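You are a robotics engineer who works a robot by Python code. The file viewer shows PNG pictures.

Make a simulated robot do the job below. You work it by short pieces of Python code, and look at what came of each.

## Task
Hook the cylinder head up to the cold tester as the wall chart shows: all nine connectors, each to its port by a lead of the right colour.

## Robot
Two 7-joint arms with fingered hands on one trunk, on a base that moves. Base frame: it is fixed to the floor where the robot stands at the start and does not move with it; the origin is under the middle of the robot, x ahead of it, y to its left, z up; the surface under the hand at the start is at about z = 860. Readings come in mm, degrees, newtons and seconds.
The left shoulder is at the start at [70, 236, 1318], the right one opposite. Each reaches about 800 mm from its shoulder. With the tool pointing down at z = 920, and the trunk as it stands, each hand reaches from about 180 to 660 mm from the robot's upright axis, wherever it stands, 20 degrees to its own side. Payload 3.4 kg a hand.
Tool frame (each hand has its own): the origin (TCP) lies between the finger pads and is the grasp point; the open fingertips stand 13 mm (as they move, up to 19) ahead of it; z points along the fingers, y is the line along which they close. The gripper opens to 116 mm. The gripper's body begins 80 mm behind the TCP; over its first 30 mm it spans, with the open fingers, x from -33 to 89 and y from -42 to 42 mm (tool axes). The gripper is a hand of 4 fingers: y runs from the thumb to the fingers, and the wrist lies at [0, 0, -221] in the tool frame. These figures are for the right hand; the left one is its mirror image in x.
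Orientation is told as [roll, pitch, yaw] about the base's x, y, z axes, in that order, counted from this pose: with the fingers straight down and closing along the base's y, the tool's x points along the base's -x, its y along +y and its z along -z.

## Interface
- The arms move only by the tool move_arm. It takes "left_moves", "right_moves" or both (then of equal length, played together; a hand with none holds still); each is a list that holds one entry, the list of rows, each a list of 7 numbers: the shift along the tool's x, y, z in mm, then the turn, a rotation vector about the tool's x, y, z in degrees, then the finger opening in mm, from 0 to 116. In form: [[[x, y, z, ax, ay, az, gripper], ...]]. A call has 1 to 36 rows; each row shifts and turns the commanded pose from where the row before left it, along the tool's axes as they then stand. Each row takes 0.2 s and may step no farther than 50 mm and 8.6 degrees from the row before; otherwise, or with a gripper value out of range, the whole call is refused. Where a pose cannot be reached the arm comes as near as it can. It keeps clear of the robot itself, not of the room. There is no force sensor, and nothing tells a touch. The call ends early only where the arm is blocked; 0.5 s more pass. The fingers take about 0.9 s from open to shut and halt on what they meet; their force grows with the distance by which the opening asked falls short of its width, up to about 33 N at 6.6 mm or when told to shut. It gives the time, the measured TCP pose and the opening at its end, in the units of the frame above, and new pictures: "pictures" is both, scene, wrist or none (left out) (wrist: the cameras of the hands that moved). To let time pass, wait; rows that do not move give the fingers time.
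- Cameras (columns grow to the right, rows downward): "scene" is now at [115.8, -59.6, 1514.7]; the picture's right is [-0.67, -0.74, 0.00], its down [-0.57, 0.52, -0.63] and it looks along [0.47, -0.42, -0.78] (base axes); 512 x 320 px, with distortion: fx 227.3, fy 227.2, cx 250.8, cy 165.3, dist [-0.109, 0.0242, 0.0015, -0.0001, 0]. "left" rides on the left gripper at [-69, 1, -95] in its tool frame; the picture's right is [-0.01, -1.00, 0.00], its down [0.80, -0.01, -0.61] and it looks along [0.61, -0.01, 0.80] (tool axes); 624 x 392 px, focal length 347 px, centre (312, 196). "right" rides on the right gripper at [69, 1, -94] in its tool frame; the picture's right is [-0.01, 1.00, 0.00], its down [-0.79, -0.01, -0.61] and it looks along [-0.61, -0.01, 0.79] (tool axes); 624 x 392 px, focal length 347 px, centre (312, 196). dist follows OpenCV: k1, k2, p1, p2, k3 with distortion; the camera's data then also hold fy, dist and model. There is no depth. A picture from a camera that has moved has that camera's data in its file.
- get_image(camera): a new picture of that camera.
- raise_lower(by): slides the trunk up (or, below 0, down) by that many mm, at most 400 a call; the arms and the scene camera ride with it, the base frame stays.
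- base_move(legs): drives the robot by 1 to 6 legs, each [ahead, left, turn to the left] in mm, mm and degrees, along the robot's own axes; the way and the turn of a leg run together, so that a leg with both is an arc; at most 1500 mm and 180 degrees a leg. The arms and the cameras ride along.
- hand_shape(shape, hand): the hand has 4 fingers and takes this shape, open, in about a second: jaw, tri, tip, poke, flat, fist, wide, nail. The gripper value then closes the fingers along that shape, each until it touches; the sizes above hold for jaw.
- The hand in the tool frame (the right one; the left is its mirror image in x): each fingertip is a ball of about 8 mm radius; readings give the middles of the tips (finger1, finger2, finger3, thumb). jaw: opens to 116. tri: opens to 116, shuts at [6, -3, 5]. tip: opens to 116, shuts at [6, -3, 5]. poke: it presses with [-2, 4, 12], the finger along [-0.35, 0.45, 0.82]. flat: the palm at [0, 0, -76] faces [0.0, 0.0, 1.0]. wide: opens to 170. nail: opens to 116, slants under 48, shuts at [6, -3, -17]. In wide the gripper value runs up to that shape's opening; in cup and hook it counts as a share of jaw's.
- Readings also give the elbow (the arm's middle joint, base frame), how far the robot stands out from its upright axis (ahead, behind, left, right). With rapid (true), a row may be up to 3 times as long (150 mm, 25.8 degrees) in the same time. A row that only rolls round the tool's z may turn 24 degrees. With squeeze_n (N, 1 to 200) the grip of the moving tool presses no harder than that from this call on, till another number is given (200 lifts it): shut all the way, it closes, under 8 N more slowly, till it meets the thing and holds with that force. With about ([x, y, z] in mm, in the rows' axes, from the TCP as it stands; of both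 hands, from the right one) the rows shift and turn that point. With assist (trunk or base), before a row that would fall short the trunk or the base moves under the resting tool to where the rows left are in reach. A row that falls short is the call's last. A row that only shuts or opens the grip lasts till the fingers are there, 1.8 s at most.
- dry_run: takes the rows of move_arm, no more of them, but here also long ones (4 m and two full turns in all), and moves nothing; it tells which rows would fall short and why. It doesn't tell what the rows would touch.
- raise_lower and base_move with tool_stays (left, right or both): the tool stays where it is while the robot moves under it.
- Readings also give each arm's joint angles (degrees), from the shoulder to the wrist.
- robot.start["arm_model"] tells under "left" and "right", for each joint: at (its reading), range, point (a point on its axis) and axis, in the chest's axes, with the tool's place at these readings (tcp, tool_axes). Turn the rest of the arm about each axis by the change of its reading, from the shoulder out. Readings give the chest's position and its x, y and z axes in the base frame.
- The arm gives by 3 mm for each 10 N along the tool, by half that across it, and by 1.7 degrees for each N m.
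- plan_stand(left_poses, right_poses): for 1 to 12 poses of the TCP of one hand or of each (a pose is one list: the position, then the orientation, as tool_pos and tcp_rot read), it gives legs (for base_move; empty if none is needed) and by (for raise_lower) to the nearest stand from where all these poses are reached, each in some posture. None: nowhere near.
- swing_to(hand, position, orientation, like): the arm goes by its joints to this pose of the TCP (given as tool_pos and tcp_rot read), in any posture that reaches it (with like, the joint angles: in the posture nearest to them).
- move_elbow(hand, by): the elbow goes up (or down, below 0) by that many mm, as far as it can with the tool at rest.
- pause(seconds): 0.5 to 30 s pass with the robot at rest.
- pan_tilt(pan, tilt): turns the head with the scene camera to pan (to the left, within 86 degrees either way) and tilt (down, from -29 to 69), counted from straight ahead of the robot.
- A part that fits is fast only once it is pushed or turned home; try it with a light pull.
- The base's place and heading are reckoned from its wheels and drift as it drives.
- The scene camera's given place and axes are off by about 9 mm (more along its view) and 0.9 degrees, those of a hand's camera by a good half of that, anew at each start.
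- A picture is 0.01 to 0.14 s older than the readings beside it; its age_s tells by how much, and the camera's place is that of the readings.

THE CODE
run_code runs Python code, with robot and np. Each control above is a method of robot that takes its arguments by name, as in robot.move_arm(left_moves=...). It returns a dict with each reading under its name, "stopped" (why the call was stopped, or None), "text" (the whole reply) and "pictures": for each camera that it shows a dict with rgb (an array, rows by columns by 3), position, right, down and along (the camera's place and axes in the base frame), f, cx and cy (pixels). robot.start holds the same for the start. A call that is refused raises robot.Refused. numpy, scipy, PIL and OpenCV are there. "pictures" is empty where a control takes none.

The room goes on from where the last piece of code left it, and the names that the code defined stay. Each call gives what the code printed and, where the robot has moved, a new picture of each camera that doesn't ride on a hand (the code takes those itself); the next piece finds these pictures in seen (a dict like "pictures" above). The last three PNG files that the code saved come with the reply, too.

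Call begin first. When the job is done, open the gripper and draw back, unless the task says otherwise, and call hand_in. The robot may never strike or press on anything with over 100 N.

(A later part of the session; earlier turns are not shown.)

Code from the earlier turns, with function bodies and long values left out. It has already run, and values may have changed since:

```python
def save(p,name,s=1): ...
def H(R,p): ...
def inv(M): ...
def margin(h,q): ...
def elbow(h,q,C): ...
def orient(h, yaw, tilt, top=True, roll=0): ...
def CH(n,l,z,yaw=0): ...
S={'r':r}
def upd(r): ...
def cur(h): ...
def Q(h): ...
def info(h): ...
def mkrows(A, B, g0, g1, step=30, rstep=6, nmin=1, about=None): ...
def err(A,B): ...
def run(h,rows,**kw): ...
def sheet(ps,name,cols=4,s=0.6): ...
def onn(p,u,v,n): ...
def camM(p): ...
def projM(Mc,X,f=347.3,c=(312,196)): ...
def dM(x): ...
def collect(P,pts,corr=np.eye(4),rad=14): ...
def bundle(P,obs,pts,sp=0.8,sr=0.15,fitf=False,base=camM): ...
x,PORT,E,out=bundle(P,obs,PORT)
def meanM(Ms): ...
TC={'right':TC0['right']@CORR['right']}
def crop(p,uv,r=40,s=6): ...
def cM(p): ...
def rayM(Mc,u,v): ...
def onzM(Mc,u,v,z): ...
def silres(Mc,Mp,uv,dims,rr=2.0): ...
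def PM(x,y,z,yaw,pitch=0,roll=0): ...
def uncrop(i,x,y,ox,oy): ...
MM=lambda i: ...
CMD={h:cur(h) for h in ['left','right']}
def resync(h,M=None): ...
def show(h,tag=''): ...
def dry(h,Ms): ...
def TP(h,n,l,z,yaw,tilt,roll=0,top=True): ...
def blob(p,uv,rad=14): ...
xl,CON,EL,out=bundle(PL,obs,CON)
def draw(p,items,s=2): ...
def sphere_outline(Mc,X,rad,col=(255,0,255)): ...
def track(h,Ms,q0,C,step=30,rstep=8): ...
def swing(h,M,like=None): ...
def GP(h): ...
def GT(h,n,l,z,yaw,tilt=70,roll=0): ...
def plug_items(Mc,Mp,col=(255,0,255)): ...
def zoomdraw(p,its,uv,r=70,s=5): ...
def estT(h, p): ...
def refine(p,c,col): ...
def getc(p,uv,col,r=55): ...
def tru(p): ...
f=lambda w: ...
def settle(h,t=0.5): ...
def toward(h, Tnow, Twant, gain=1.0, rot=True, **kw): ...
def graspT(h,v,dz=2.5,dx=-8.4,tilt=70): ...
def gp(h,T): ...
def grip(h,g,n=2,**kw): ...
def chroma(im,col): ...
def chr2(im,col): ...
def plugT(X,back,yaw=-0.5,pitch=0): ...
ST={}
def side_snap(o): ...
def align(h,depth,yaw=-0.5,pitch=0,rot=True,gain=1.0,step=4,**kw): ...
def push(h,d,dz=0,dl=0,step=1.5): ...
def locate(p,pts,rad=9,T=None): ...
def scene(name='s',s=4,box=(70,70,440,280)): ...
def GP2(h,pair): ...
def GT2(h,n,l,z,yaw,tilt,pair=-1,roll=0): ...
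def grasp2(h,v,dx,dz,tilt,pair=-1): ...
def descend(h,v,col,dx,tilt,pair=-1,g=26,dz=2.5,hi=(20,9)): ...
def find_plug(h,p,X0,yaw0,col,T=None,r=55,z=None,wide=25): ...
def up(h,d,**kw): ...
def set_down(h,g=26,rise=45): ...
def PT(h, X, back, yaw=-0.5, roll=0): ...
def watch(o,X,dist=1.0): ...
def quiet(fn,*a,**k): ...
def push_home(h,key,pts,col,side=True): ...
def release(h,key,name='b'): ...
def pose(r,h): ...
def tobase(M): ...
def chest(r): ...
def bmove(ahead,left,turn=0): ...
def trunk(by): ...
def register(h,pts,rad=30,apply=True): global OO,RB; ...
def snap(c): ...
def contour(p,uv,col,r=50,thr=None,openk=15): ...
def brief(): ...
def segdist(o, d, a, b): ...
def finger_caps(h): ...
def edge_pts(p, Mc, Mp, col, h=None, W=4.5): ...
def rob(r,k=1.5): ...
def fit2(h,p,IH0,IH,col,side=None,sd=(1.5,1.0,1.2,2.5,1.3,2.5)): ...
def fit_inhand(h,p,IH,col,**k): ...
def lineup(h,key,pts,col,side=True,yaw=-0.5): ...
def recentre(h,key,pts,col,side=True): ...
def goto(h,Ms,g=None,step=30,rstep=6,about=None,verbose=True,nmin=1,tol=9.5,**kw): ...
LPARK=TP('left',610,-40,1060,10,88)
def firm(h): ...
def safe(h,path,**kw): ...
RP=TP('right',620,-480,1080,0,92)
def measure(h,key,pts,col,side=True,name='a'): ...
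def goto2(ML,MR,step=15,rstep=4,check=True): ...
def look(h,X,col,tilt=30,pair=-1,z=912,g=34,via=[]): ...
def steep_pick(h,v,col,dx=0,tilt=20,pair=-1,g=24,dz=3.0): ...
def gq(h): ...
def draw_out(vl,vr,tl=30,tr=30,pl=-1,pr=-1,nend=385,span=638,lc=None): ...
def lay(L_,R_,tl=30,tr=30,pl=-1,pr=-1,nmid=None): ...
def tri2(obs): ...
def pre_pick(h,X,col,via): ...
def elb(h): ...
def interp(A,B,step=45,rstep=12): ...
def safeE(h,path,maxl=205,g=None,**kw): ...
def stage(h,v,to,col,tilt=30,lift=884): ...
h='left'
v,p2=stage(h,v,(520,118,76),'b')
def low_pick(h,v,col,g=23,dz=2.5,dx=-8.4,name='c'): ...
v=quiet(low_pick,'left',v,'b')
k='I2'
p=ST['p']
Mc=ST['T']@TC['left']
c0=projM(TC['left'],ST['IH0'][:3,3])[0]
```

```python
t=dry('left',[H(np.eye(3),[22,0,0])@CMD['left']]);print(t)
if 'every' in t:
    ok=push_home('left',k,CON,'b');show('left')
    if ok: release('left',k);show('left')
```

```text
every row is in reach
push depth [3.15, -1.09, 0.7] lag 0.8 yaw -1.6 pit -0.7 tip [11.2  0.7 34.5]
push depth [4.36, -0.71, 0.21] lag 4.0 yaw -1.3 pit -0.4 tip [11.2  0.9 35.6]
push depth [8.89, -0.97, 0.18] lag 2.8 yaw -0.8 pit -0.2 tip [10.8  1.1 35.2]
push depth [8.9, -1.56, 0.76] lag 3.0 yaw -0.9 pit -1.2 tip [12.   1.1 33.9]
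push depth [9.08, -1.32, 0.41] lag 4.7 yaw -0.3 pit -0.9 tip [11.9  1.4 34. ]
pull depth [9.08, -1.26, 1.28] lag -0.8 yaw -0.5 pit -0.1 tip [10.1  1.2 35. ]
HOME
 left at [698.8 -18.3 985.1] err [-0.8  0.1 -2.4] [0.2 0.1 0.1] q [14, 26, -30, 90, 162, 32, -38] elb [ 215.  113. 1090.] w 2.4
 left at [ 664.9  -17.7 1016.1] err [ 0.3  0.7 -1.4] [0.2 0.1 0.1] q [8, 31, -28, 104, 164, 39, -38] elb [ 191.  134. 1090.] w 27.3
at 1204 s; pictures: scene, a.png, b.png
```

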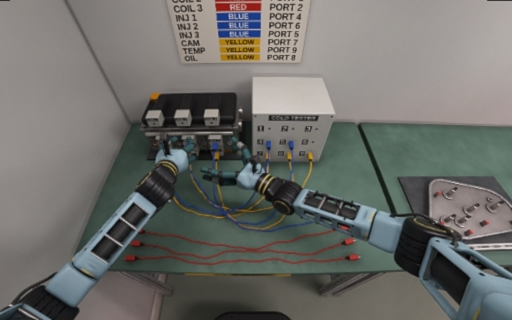

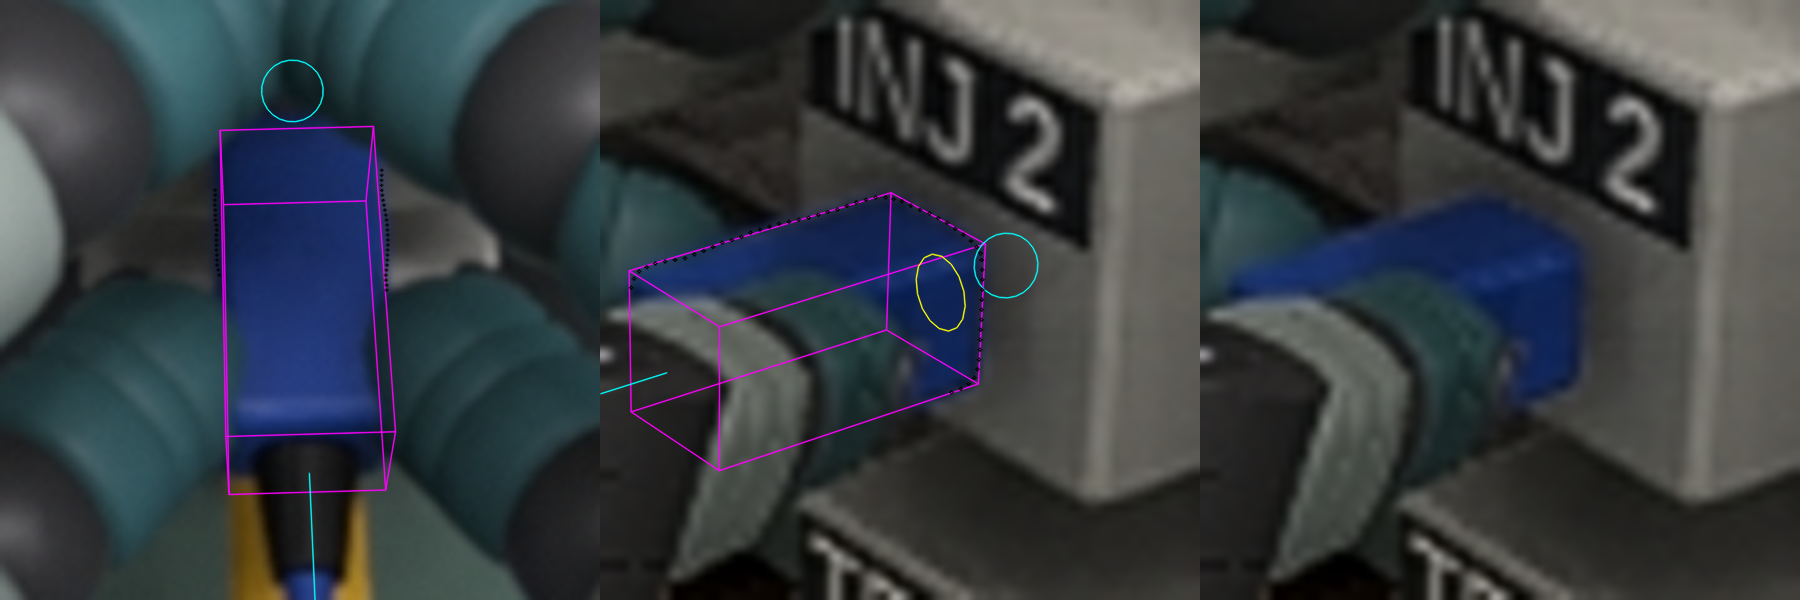

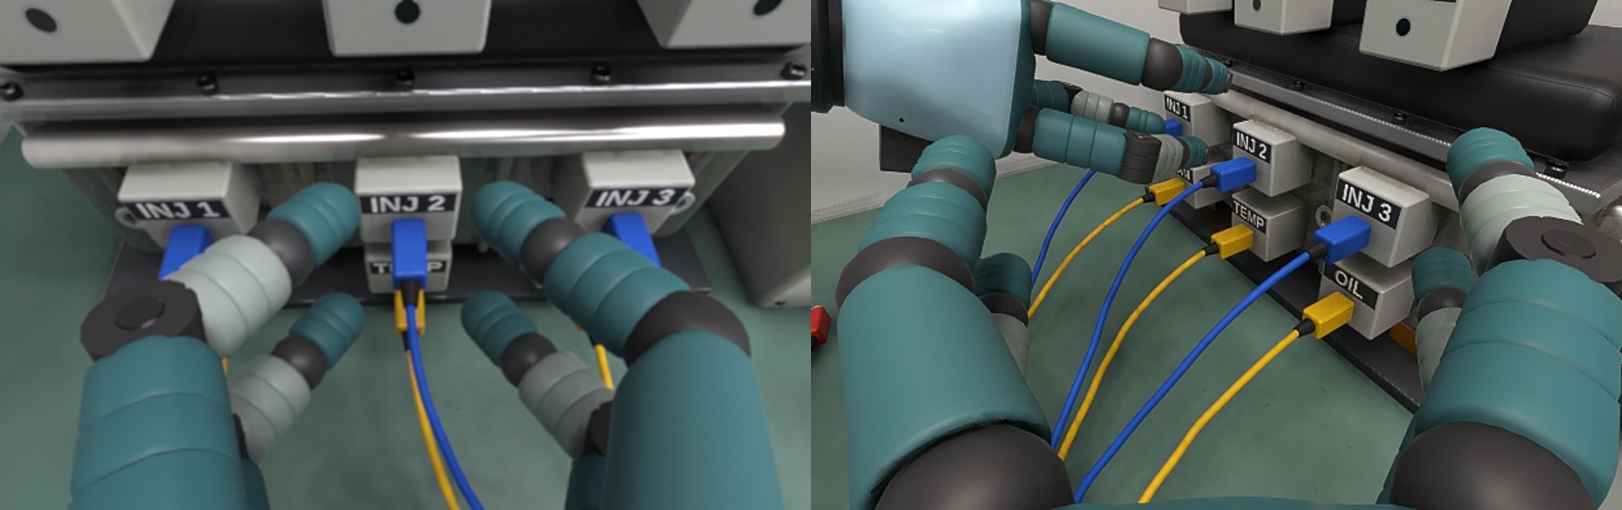

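```python
safe('right',[TP('right',595,-340,1070,35,95),TP('right',610,-400,1060,0,85)])
safeE('left',[TP('left',650,-25,1035,8,82),LPARK],maxl=215)
s=scene('b',4,(70,110,440,290))
h='right'
v,p,im=look(h,(497,-512,-78),'b',tilt=30,z=915,g=40,via=[TP('right',570,-440,1040,-40,80),GT2('right',500,-505,960,-78,45)])
save(p,'a',1.5)
```

```text
right at [ 609.4 -401.  1059.9] err [-0.6 -1.  -0.1] [ 0.1 -0.1  0.2] q [0, 30, -34, 113, 127, 41, -13] elb [ 148. -590. 1081.] w 115.6
elbow l, j5, j6 [(105, 146, 37), (67, 126, 36), (57, 118, 37), (57, 111, 37)]
 left at [ 609.2  -39.5 1058.8] err [-0.8  0.5 -1.2] [ 0.1  0.1 -0. ] q [-8, 13, -24, 110, 111, 38, -14] elb [ 119.   57. 1056.] w 27.3
 right at [ 499.  -526.4  927.7] err [-1.  -0.3 -0.3] [ 0.  -0.1 -0.3] q [5, -10, -1, 102, 140, 98, -19] elb [ 176. -416. 1065.] w 38.5
plug [494.23, -504.68, 867.0, -76.45] swell -0.02 med res 0.05 n 140 outl 5
at 1216 s; pictures: scene, b.png, a.png
```

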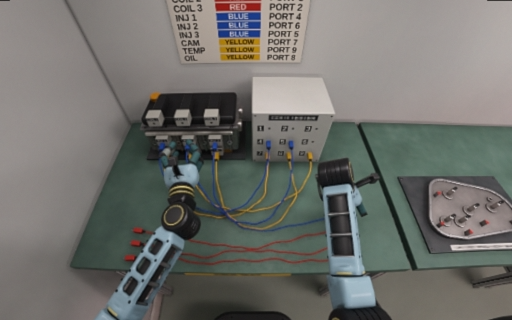

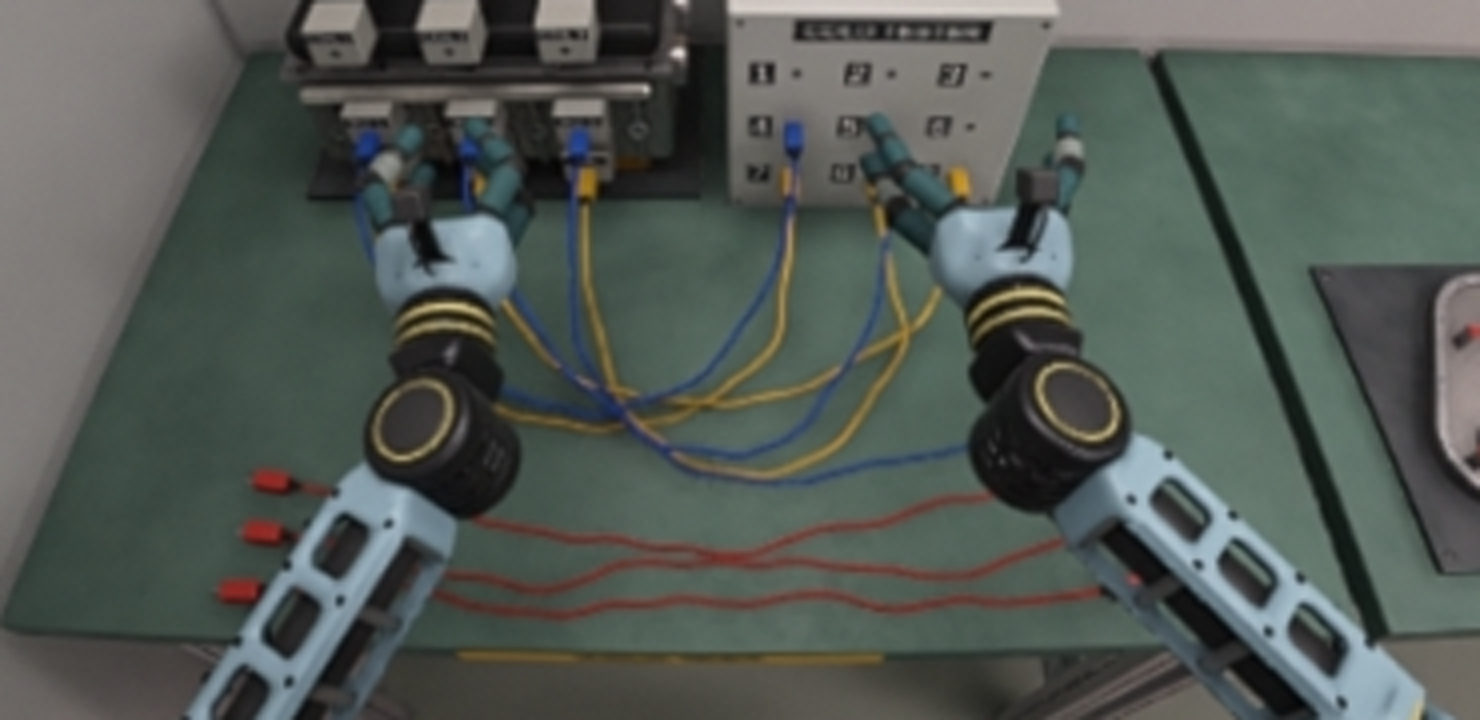

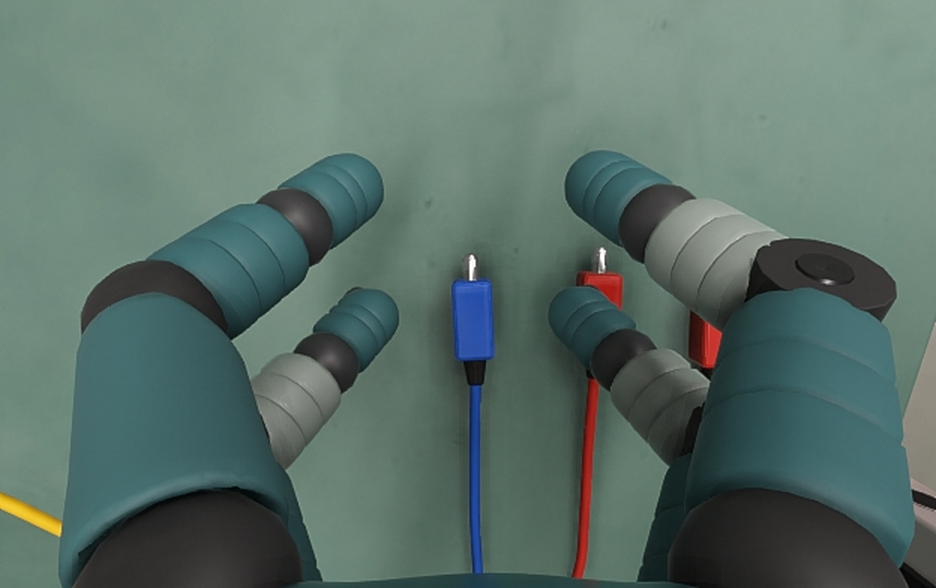

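```python
v,p2=stage(h,v,(527,-490,-72),'b')
v,p,im=pre_pick(h,(v[0],v[1],v[3]),'b',[])
v=quiet(low_pick,h,v,'b');brief();print(S['log'][-220:])
k=6
safe('right',[GT('right',524,-478,965,-70),GT('right',565,-450,1005,-35),GT('right',610,PORT[k][1],1005,-0.5),PT('right',PORT[k],45)],step=20,rstep=5)
print(dry('right',[PT('right',PORT[k],-18)]))
safe('left',[TP('left',600,-150,1070,-30,92),watch('left',PORT[k])],g=116)
quiet(lineup,'right',k,PORT,'b');brief()
```

```text
['left over [ 0.2 -0.5 -0.9]'] [[18.5, 3.6, -0.1], [-18.8, 12.0, 3.1], [-19.8, -11.2, 3.4], [17.5, -5.9, -0.3]]
plug [527.64, -490.49, 867.0, -70.4] swell -0.05 med res 0.05 n 140 outl 0
 right at [ 525.4 -483.8  931.5] err [-0.1  0.5 -0.1] [-0.2  0.  -0. ] q [8, -6, -26, 75, 108, 95, 7] elb [ 190. -422. 1063.] w 31.0
plug [527.77, -489.79, 867.0, -70.19] swell -0.01 med res 0.04 n 133 outl 5
left over [0.2 0.9 1.5]
left over [-0.4 -0.1 -0. ]
 right at [ 525.7 -482.8  888.8] err [ 0.7  0.9 -0.2] [ 0.1 -0.4 -0.2] q [10, -7, -26, 63, 109, 92, 16] elb [ 204. -420. 1068.] w 22.7
IH0 [-18.5   0.3  13.8] pinch in plug [-8.4  0.3  2.5]
 [18.4, -10.3, 4.6]]
grip 1 1.6 [[18.7, 4.8, 3.9], [-18.9, 11.2, 4.7], [-18.3, -10.6, 4.8], [18.3, -3.6, 2.5]]
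inhand d [0.1, 0.04, -0.06, -0.19, -0.0, 0.24, -0.07, -0.55] main 91 0.03 side 0 9.0 tip [-10.3   0.   36.4]

 right at [ 639.9 -438.   995.4] err [ 0.2 -0.9  1.9] [-0.  -0.3  0.2] q [4, 29, -30, 104, 153, 39, -30] elb [ 168. -591. 1084.] w 1.8
every row is in reach
 left at [ 605.  -311.5 1027.6] err [-0.  -0.6 -2.7] [ 0.4 -0.1  0.2] q [15, 8, -36, 79, 119, -23, -15] elb [ 220.   28. 1069.] w 115.8
>> tip-hole [-44.42, -0.65, 1.27] yaw -0.7 pitch up 0.8 cmd err [ 0.1 -1.1  1.1] n (89, 73) 1 w [ 0.5  0.2 -0.3  1.2 -0.6 -0.1]
>> tip-hole [-12.63, 0.39, -0.1] yaw -1.1 pitch up -0.1 cmd err [-1.4 -0.5  1.8] n (87, 64) 0 w [ 1.3  0.2 -1.1  1.6 -0.2 -0.4]
>> tip-hole [-2.76, -0.16, 0.18] yaw -0.3 pitch up -0.4 cmd err [-0.3 -0.7  1.3] n (89, 62) 2 w [ 0.5  0.2 -0.2  1.3  0.  -0.3]
 right at [ 681.  -439.1  993.8] err [-1.1 -1.8  1.1] [ 0.1 -0.3 -0.1] q [12, 27, -32, 95, 157, 37, -32] elb [ 204. -580. 1088.] w 1.8
at 1267 s; pictures: scene, c.png, a.png
```

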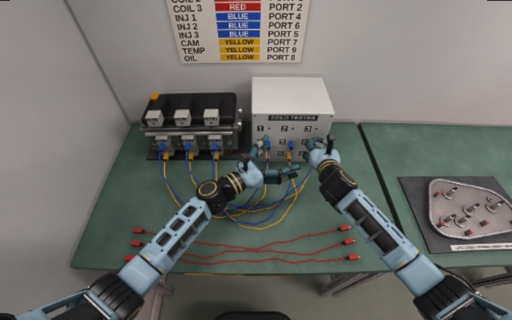

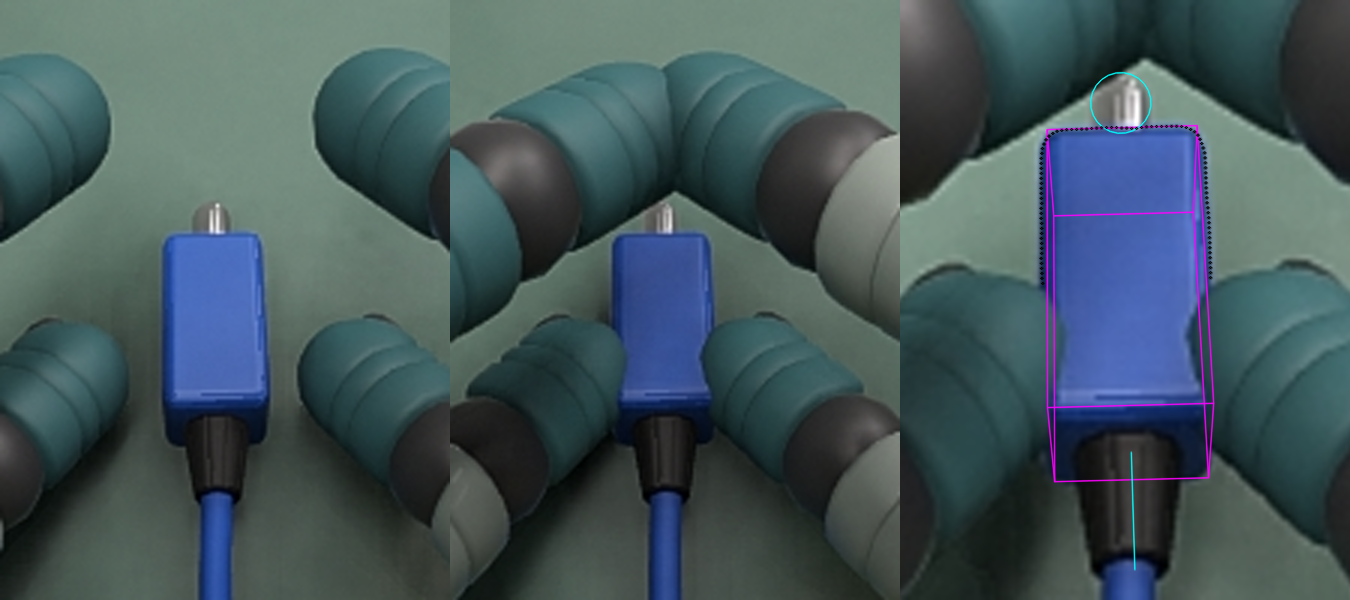

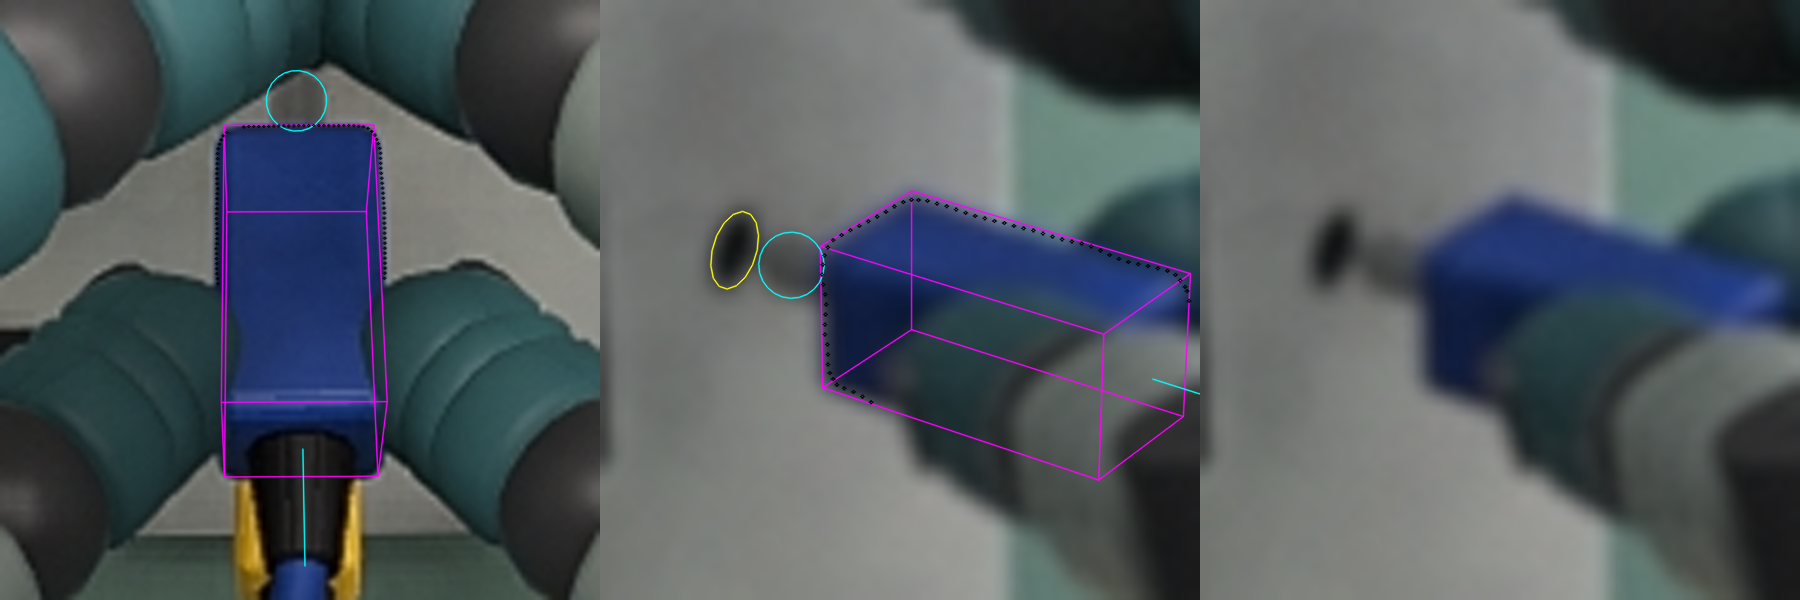

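```python
if push_home('right',6,PORT,'b'):
    release('right',6)
    safe('left',[TP('left',600,-150,1070,-30,92),LPARK])
    safe('right',[TP('right',630,-440,1060,-5,85),RP],g=116)
    scene('c',4,(70,110,440,290))
```

```text
push depth [4.15, -0.05, 0.19] lag 0.5 yaw -1.2 pit -1.4 tip [-10.9   0.5  36.8]
push depth [4.59, 0.0, 0.61] lag 2.7 yaw -1.1 pit -1.5 tip [-11.    0.5  35.9]
push depth [6.8, 0.11, -0.82] lag 4.8 yaw -1.0 pit -0.5 tip [-11.2   0.3  36.9]
push depth [10.4, 0.1, -0.52] lag 4.8 yaw -0.8 pit -0.5 tip [-11.3   0.3  37. ]
push depth [10.3, -0.03, -0.13] lag 6.6 yaw -1.0 pit -0.8 tip [-11.1   0.3  36.7]
pull depth [9.71, -0.09, 0.65] lag -1.8 yaw -1.1 pit -0.1 tip [-10.4   0.4  36.5]
HOME
 left at [ 610.3  -38.6 1058.7] err [ 0.3  1.4 -1.3] [0.4 0.2 0.1] q [-8, 14, -24, 110, 111, 38, -14] elb [ 121.   59. 1059.] w 115.8
 right at [ 618.6 -478.6 1080.4] err [-1.4  1.4  0.4] [ 0.1  0.2 -0.1] q [-9, 29, -17, 112, 117, 24, -3] elb [ 117. -593. 1085.] w 115.9
at 1286 s; pictures: scene, a.png, b.png, c.png
```

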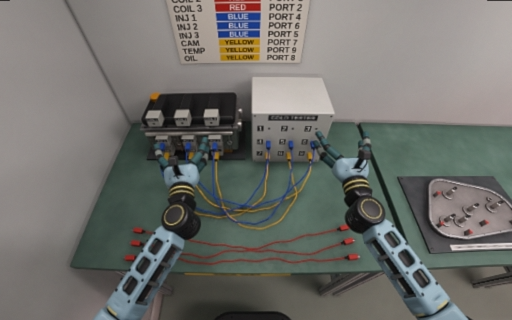

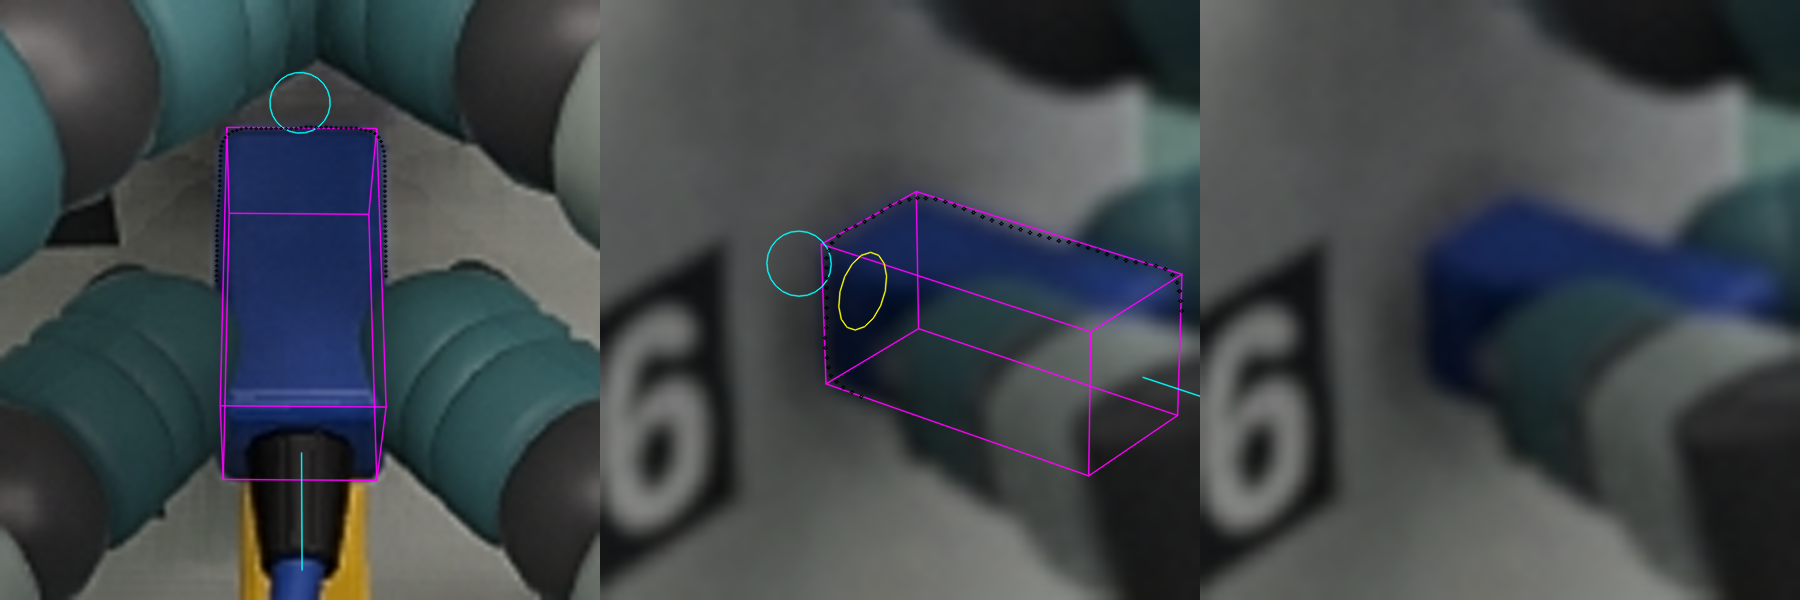

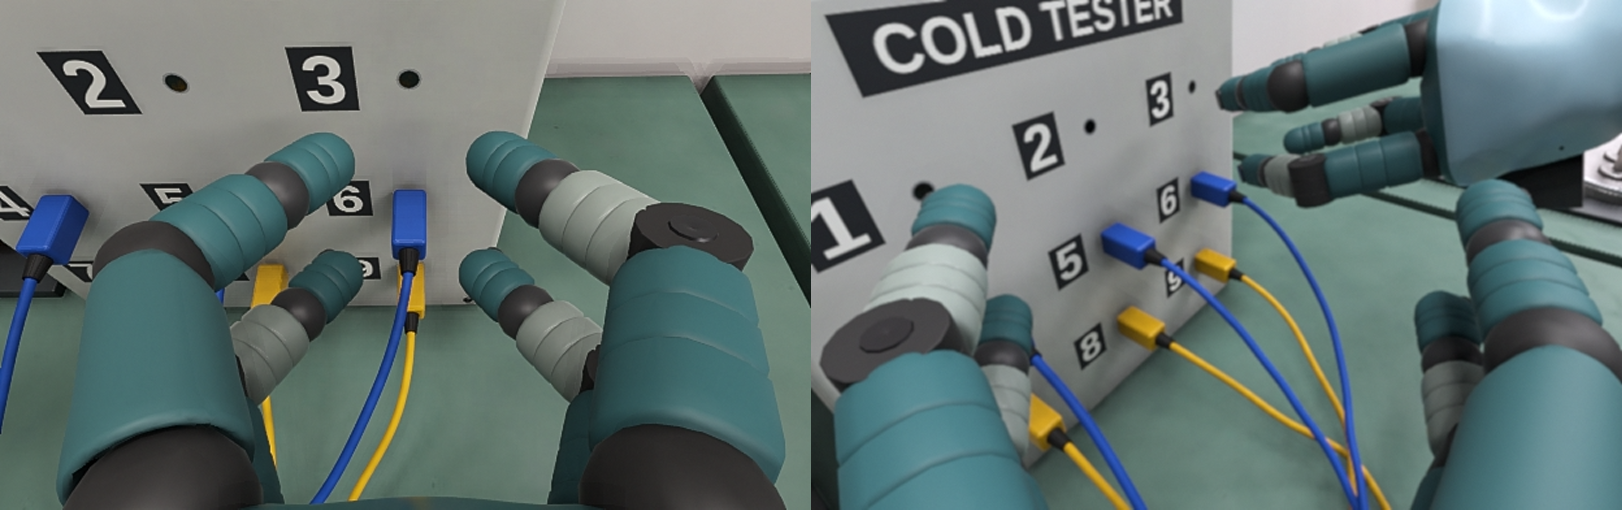

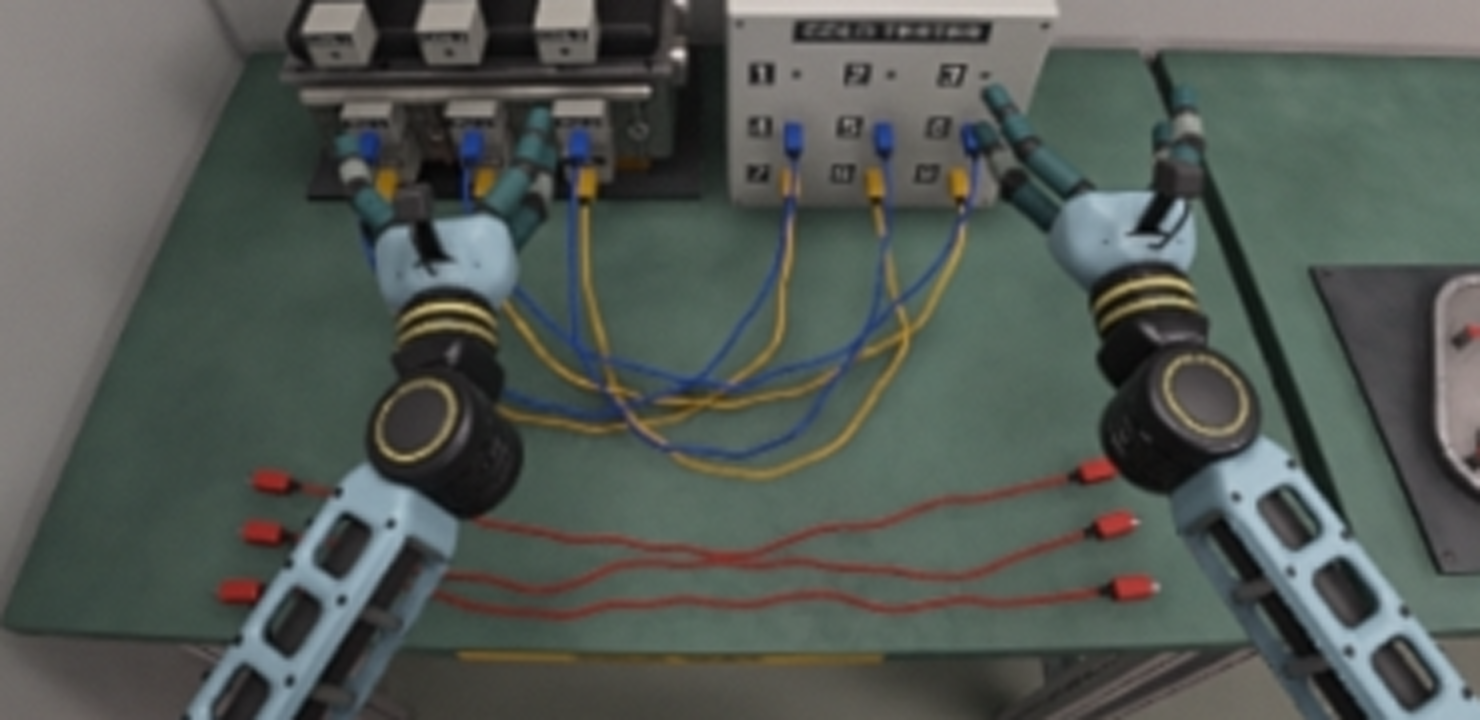

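```python
h='right';ST['col']='r'
v,p,im=look(h,(451,-511,-80),'r',tilt=30,z=915,g=32,via=[TP('right',560,-470,1040,-40,80),GT2('right',460,-505,960,-78,45)])
v,p2=stage(h,v,(505,-492,-72),'r')
v,p,im=pre_pick(h,(v[0],v[1],v[3]),'r',[])
v=quiet(low_pick,h,v,'r');brief();print(S['log'][-220:])
safe('right',[GT('right',502,-478,935,-70)],step=15)
trunk(95)
k=1
path=[GT('right',560,-400,1060,-40),GT('right',610,PORT[k][1],1060,-0.5),PT('right',PORT[k],45)]
print(dry('right',path+[PT('right',PORT[k],-18)]))
scene('b',4,(70,110,440,290));
```

```text
right at [ 452.4 -523.3  927.2] err [-1.1  2.  -0.8] [-0.1 -0.2 -0.1] q [-4, -11, -4, 112, 139, 99, -18] elb [ 134. -413. 1058.] w 31.2
plug [450.7, -515.02, 867.0, -79.55] swell -0.03 med res 0.03 n 139 outl 0
['left over [-1.5  1.6 -1.3]', 'left over [-0.   1.3 -0.2]'] [[19.3, 2.1, 1.0], [-19.2, 13.3, 4.6], [-18.9, -10.1, 2.8], [18.7, -6.4, 1.1]]
plug [505.56, -492.8, 867.0, -66.52] swell -0.03 med res 0.04 n 137 outl 0
 right at [ 502.2 -486.1  932.3] err [-0.8  0.6  0.7] [ 0.1 -0.2 -0.3] q [0, -4, -27, 84, 107, 92, 5] elb [ 157. -435. 1056.] w 31.8
plug [505.68, -493.96, 867.0, -66.37] swell -0.03 med res 0.04 n 130 outl 2
left over [-0.6 -0.3  0.4]
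 right at [ 503.6 -486.6  889. ] err [0.6 0.5 0.4] [ 0.1 -0.2 -0. ] q [2, -4, -28, 74, 108, 90, 13] elb [ 166. -434. 1057.] w 21.9
IH0 [-18.1   0.5  13.6] pinch in plug [-8.4  0.5  2.1]
9.1, -15.8, 4.0]]
grip 7 12.0 [[19.2, 2.6, -0.2], [-19.4, 11.5, 3.9], [-18.5, -11.9, 3.5], [19.4, -6.0, 1.0]]
inhand d [-0.76, 0.64, -0.33, 0.36, 0.13, 0.87, -0.05, -0.55] main 88 0.02 side 0 9.0 tip [-10.5  -0.6  35.6]

 right at [ 503.6 -478.4  956. ] err [1.  1.3 1.4] [-0.1 -0.1 -0.2] q [2, -6, -28, 86, 106, 97, 2] elb [ 165. -428. 1057.] w 12.0
chest [  57.6 -230.  1421.5]
every row is in reach
at 1332 s; pictures: scene, c.png, b.png
```

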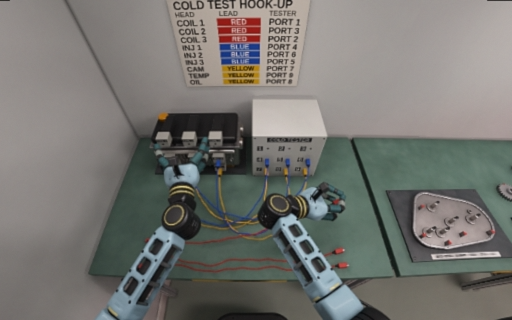

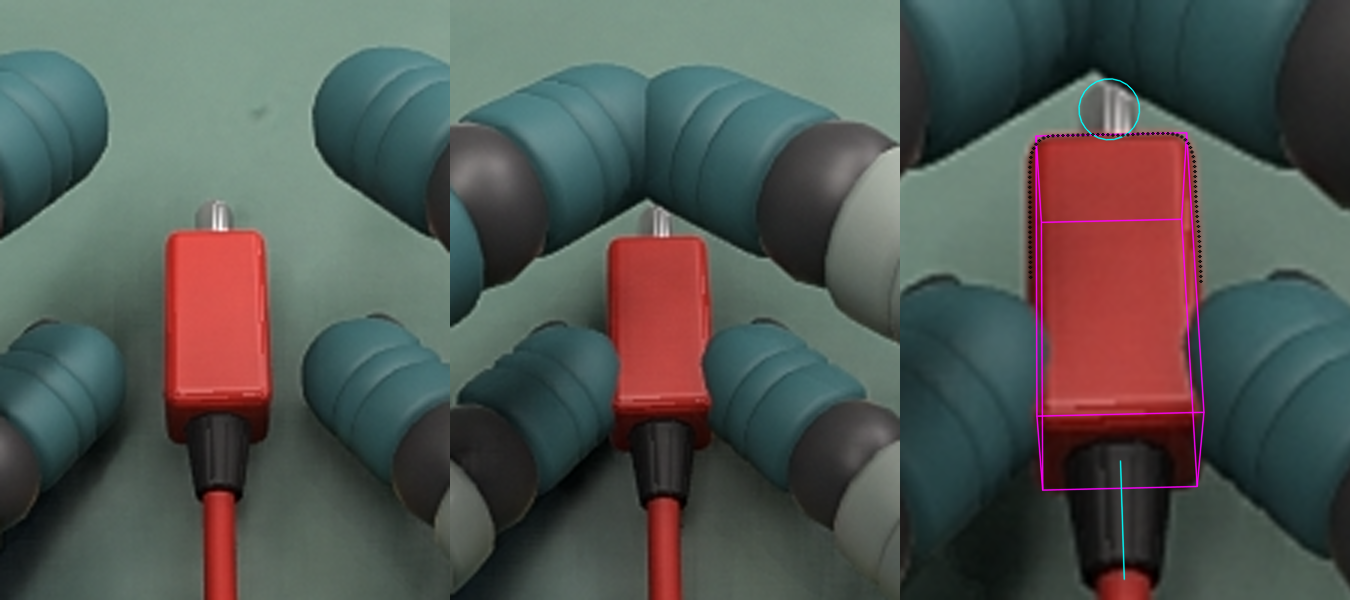

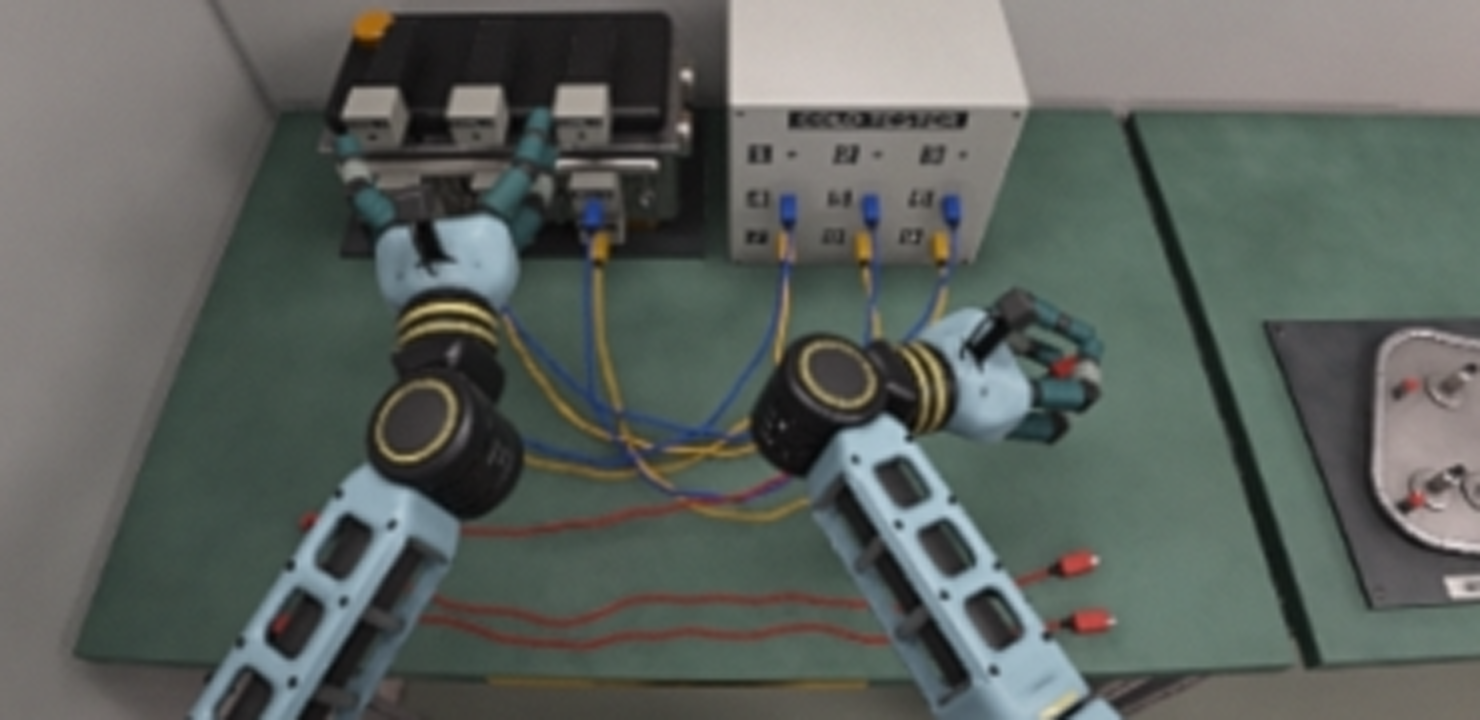

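```python
safe('right',path,step=20,rstep=5)
safe('left',[TP('left',600,-60,1130,-30,92),watch('left',PORT[k])],g=116)
quiet(lineup,'right',k,PORT,'r');brief()
save(ST['p'],'b',1.5)
```

```text
right at [ 641.5 -290.3 1055.4] err [-0.5 -3.2  1.5] [ 0.1 -0.2  0.1] q [11, 7, -43, 86, 131, 46, -20] elb [ 199. -481. 1159.] w 12.0
 left at [ 605.8 -160.4 1092. ] err [0.8 0.2 1.1] [-0.4 -0.1 -0.1] q [6, 10, -8, 77, 111, -50, -13] elb [ 185.   46. 1158.] w 115.8
>> tip-hole [-45.39, -1.26, 0.98] yaw -0.1 pitch up -0.8 cmd err [-0.7 -1.9  1. ] n (90, 73) 3 w [-0.4  0.6  0.1  0.7  1.   1.1]
>> tip-hole [-10.82, 1.42, -0.22] yaw -0.7 pitch up -0.6 cmd err [ 1.3 -0.4  0.3] n (90, 63) 1 w [-1.1  0.6  0.9  1.   1.2  1.1]
>> tip-hole [-3.93, -0.53, 0.18] yaw -1.1 pitch up 0.2 cmd err [-0.8 -0.6  1.3] n (90, 61) 0 w [-0.1  0.7 -0.   0.4  1.3  0.6]
 right at [ 682.  -287.7 1053.6] err [-0.7 -0.6  1.2] [ 0.1  0.  -0.1] q [18, 3, -41, 75, 129, 42, -17] elb [ 231. -462. 1170.] w 12.0
at 1342 s; pictures: scene, a.png, b.png
```

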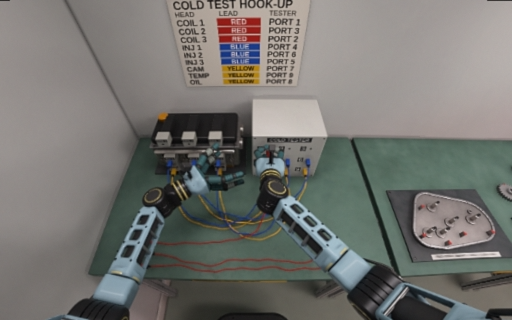

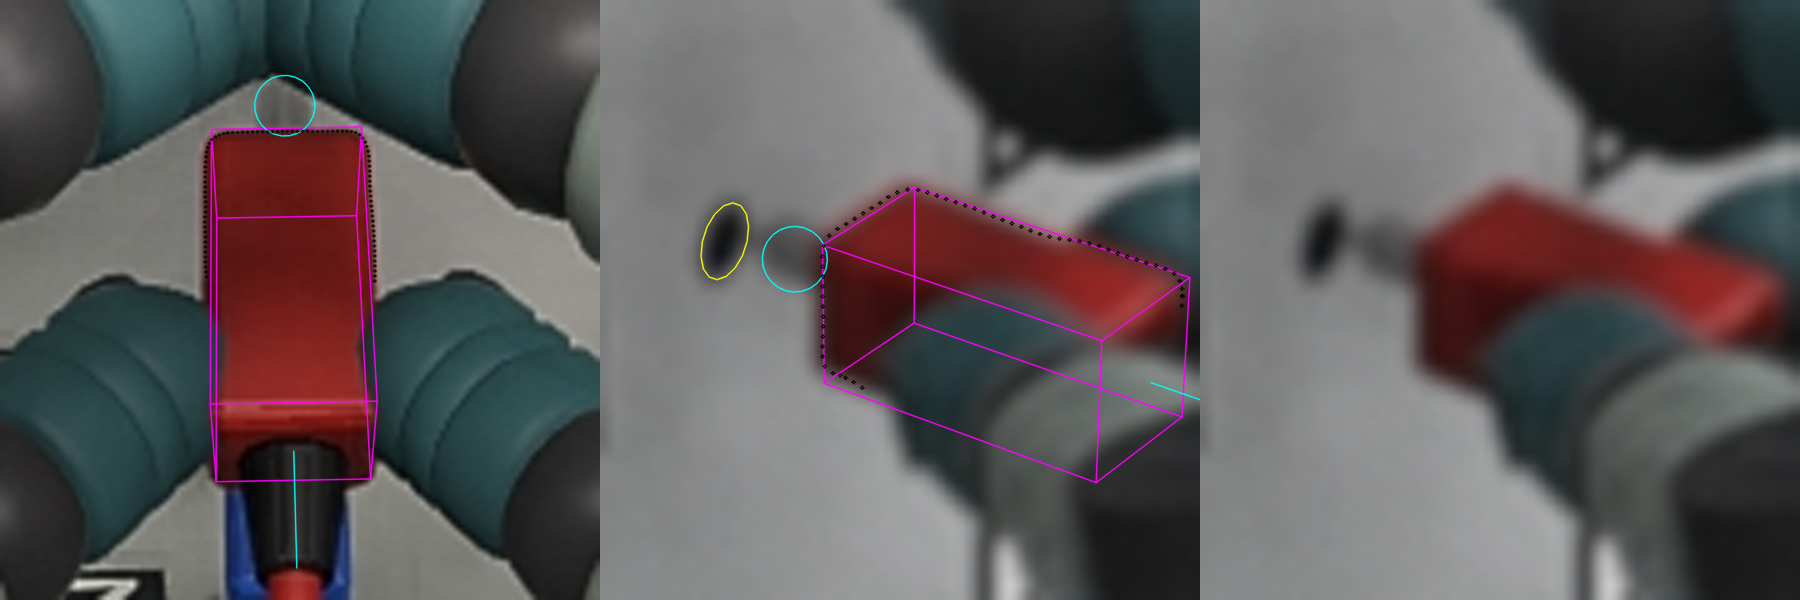

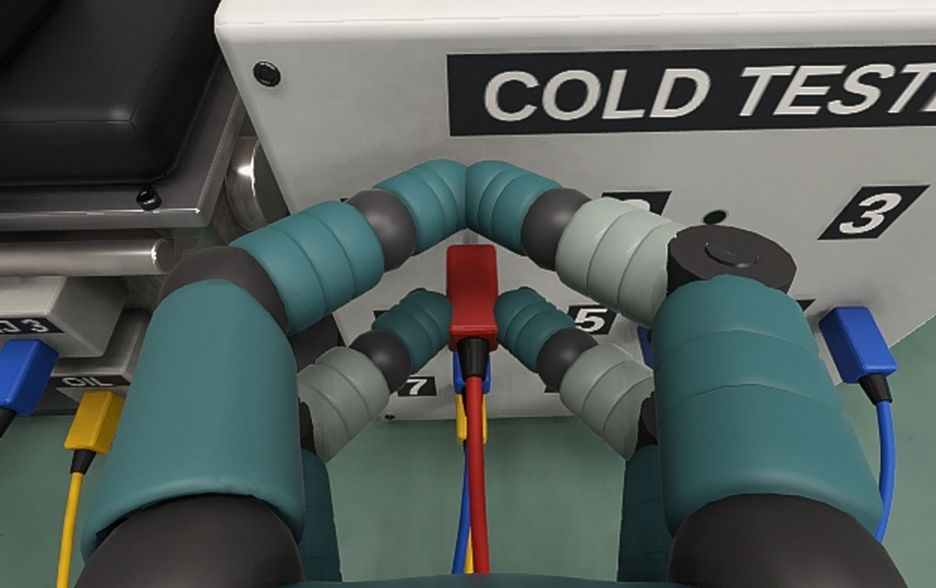

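```python
p=ST['p'];Mc=ST['T']@TC['right'];c0=projM(TC['right'],ST['IH0'][:3,3])[0]
print('blue below',((projM(Mc,PORT[4]+[-14,0,7])[0]-np.round(c0))*5+300).round(0),((projM(Mc,PORT[4]+[-28,0,7])[0]-np.round(c0))*5+300).round(0))
print('port2',projM(Mc,PORT[2])[0]*1.5)
goto('right',H(np.eye(3),[1.0,0.3,-0.8])@CMD['right'],verbose=False)
d=measure('right',k,PORT,'r',True,'a')
```

```text
blue below [281. 461.] [286. 575.]
port2 [713.  214.1]
inhand d [0.33, 0.7, -0.36, -0.37, 1.79, 0.58, -0.12, -0.08] main 90 0.1 side 60 0.28 tip [-11.   -0.5  36.8]
>> tip-hole [-2.33, -0.93, -1.64] yaw -1.1 pitch up -0.3 cmd err [-0.6 -1.2  0.8] n (90, 60) 0 w [ 0.3  0.7 -0.4 -0.4  1.8  0.6]
at 1343 s; pictures: scene, a.png
```

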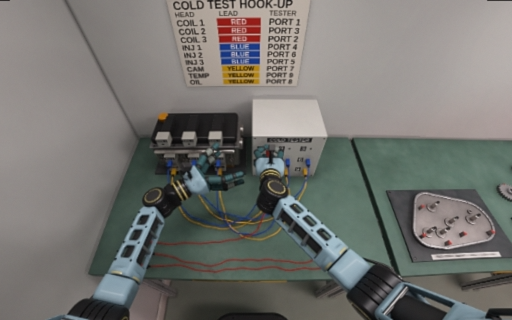

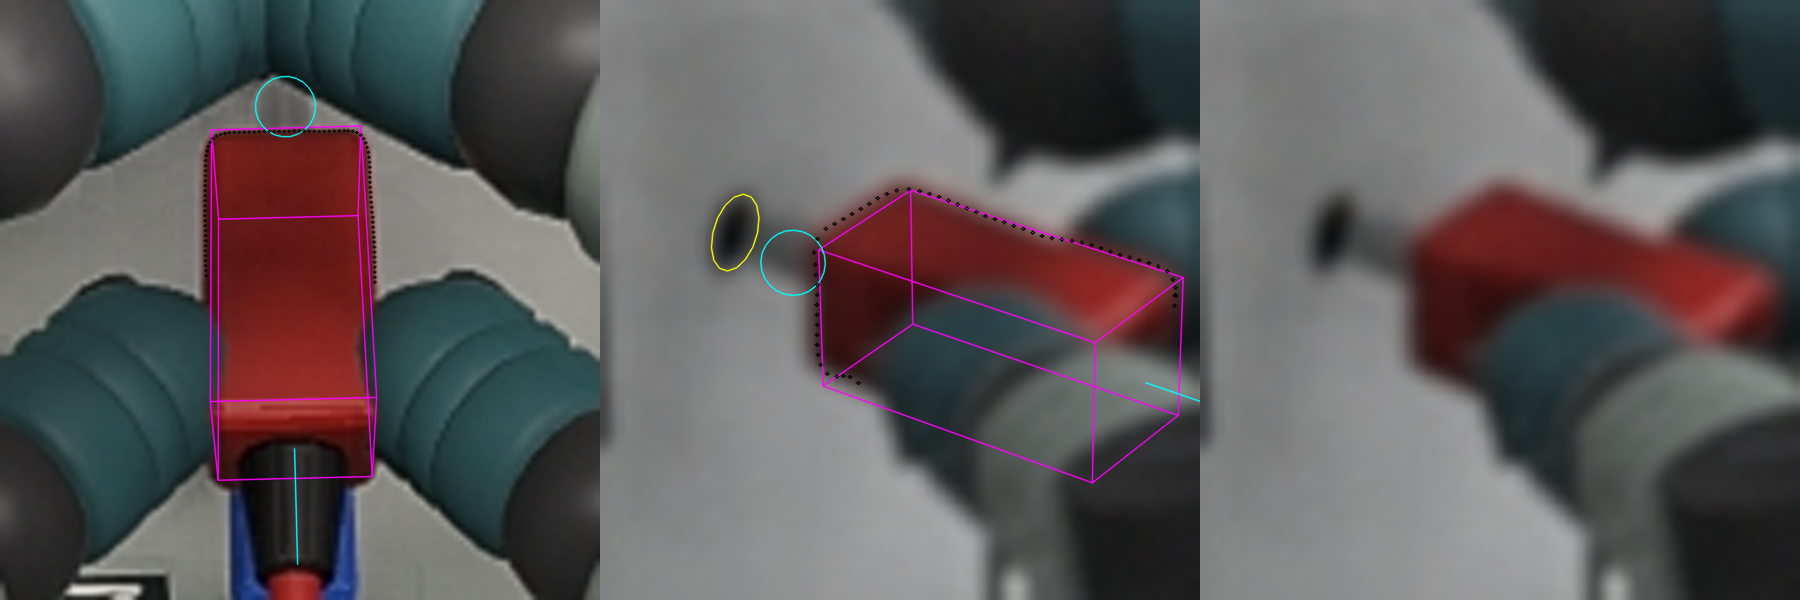

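```python
ST['lag0']=err(CMD['right'],ST['T'])[0][0]
ok=push_home('right',1,PORT,'r')
if ok: release('right',1)
```

```text
push depth [3.23, -0.31, -0.73] lag 0.5 yaw -1.1 pit 1.5 tip [-9.7 -0.6 35.1]
push depth [3.99, -0.96, -1.53] lag 3.3 yaw -2.2 pit -0.0 tip [-10.5   0.1  35.5]
push depth [6.43, 0.22, 0.79] lag 5.7 yaw -1.5 pit 0.5 tip [-8.2 -0.4 36.1]
push depth [9.56, -0.89, -0.28] lag 3.8 yaw -1.8 pit 0.1 tip [-10.2  -0.2  34.4]
push depth [9.87, -1.29, -1.29] lag 5.6 yaw -1.1 pit -1.5 tip [-11.5  -0.4  35.3]
pull depth [8.58, -1.44, -0.26] lag -1.2 yaw -0.8 pit -0.5 tip [-9.9 -0.5 34.6]
CAME OUT
at 1353 s; pictures: scene, a.png
```

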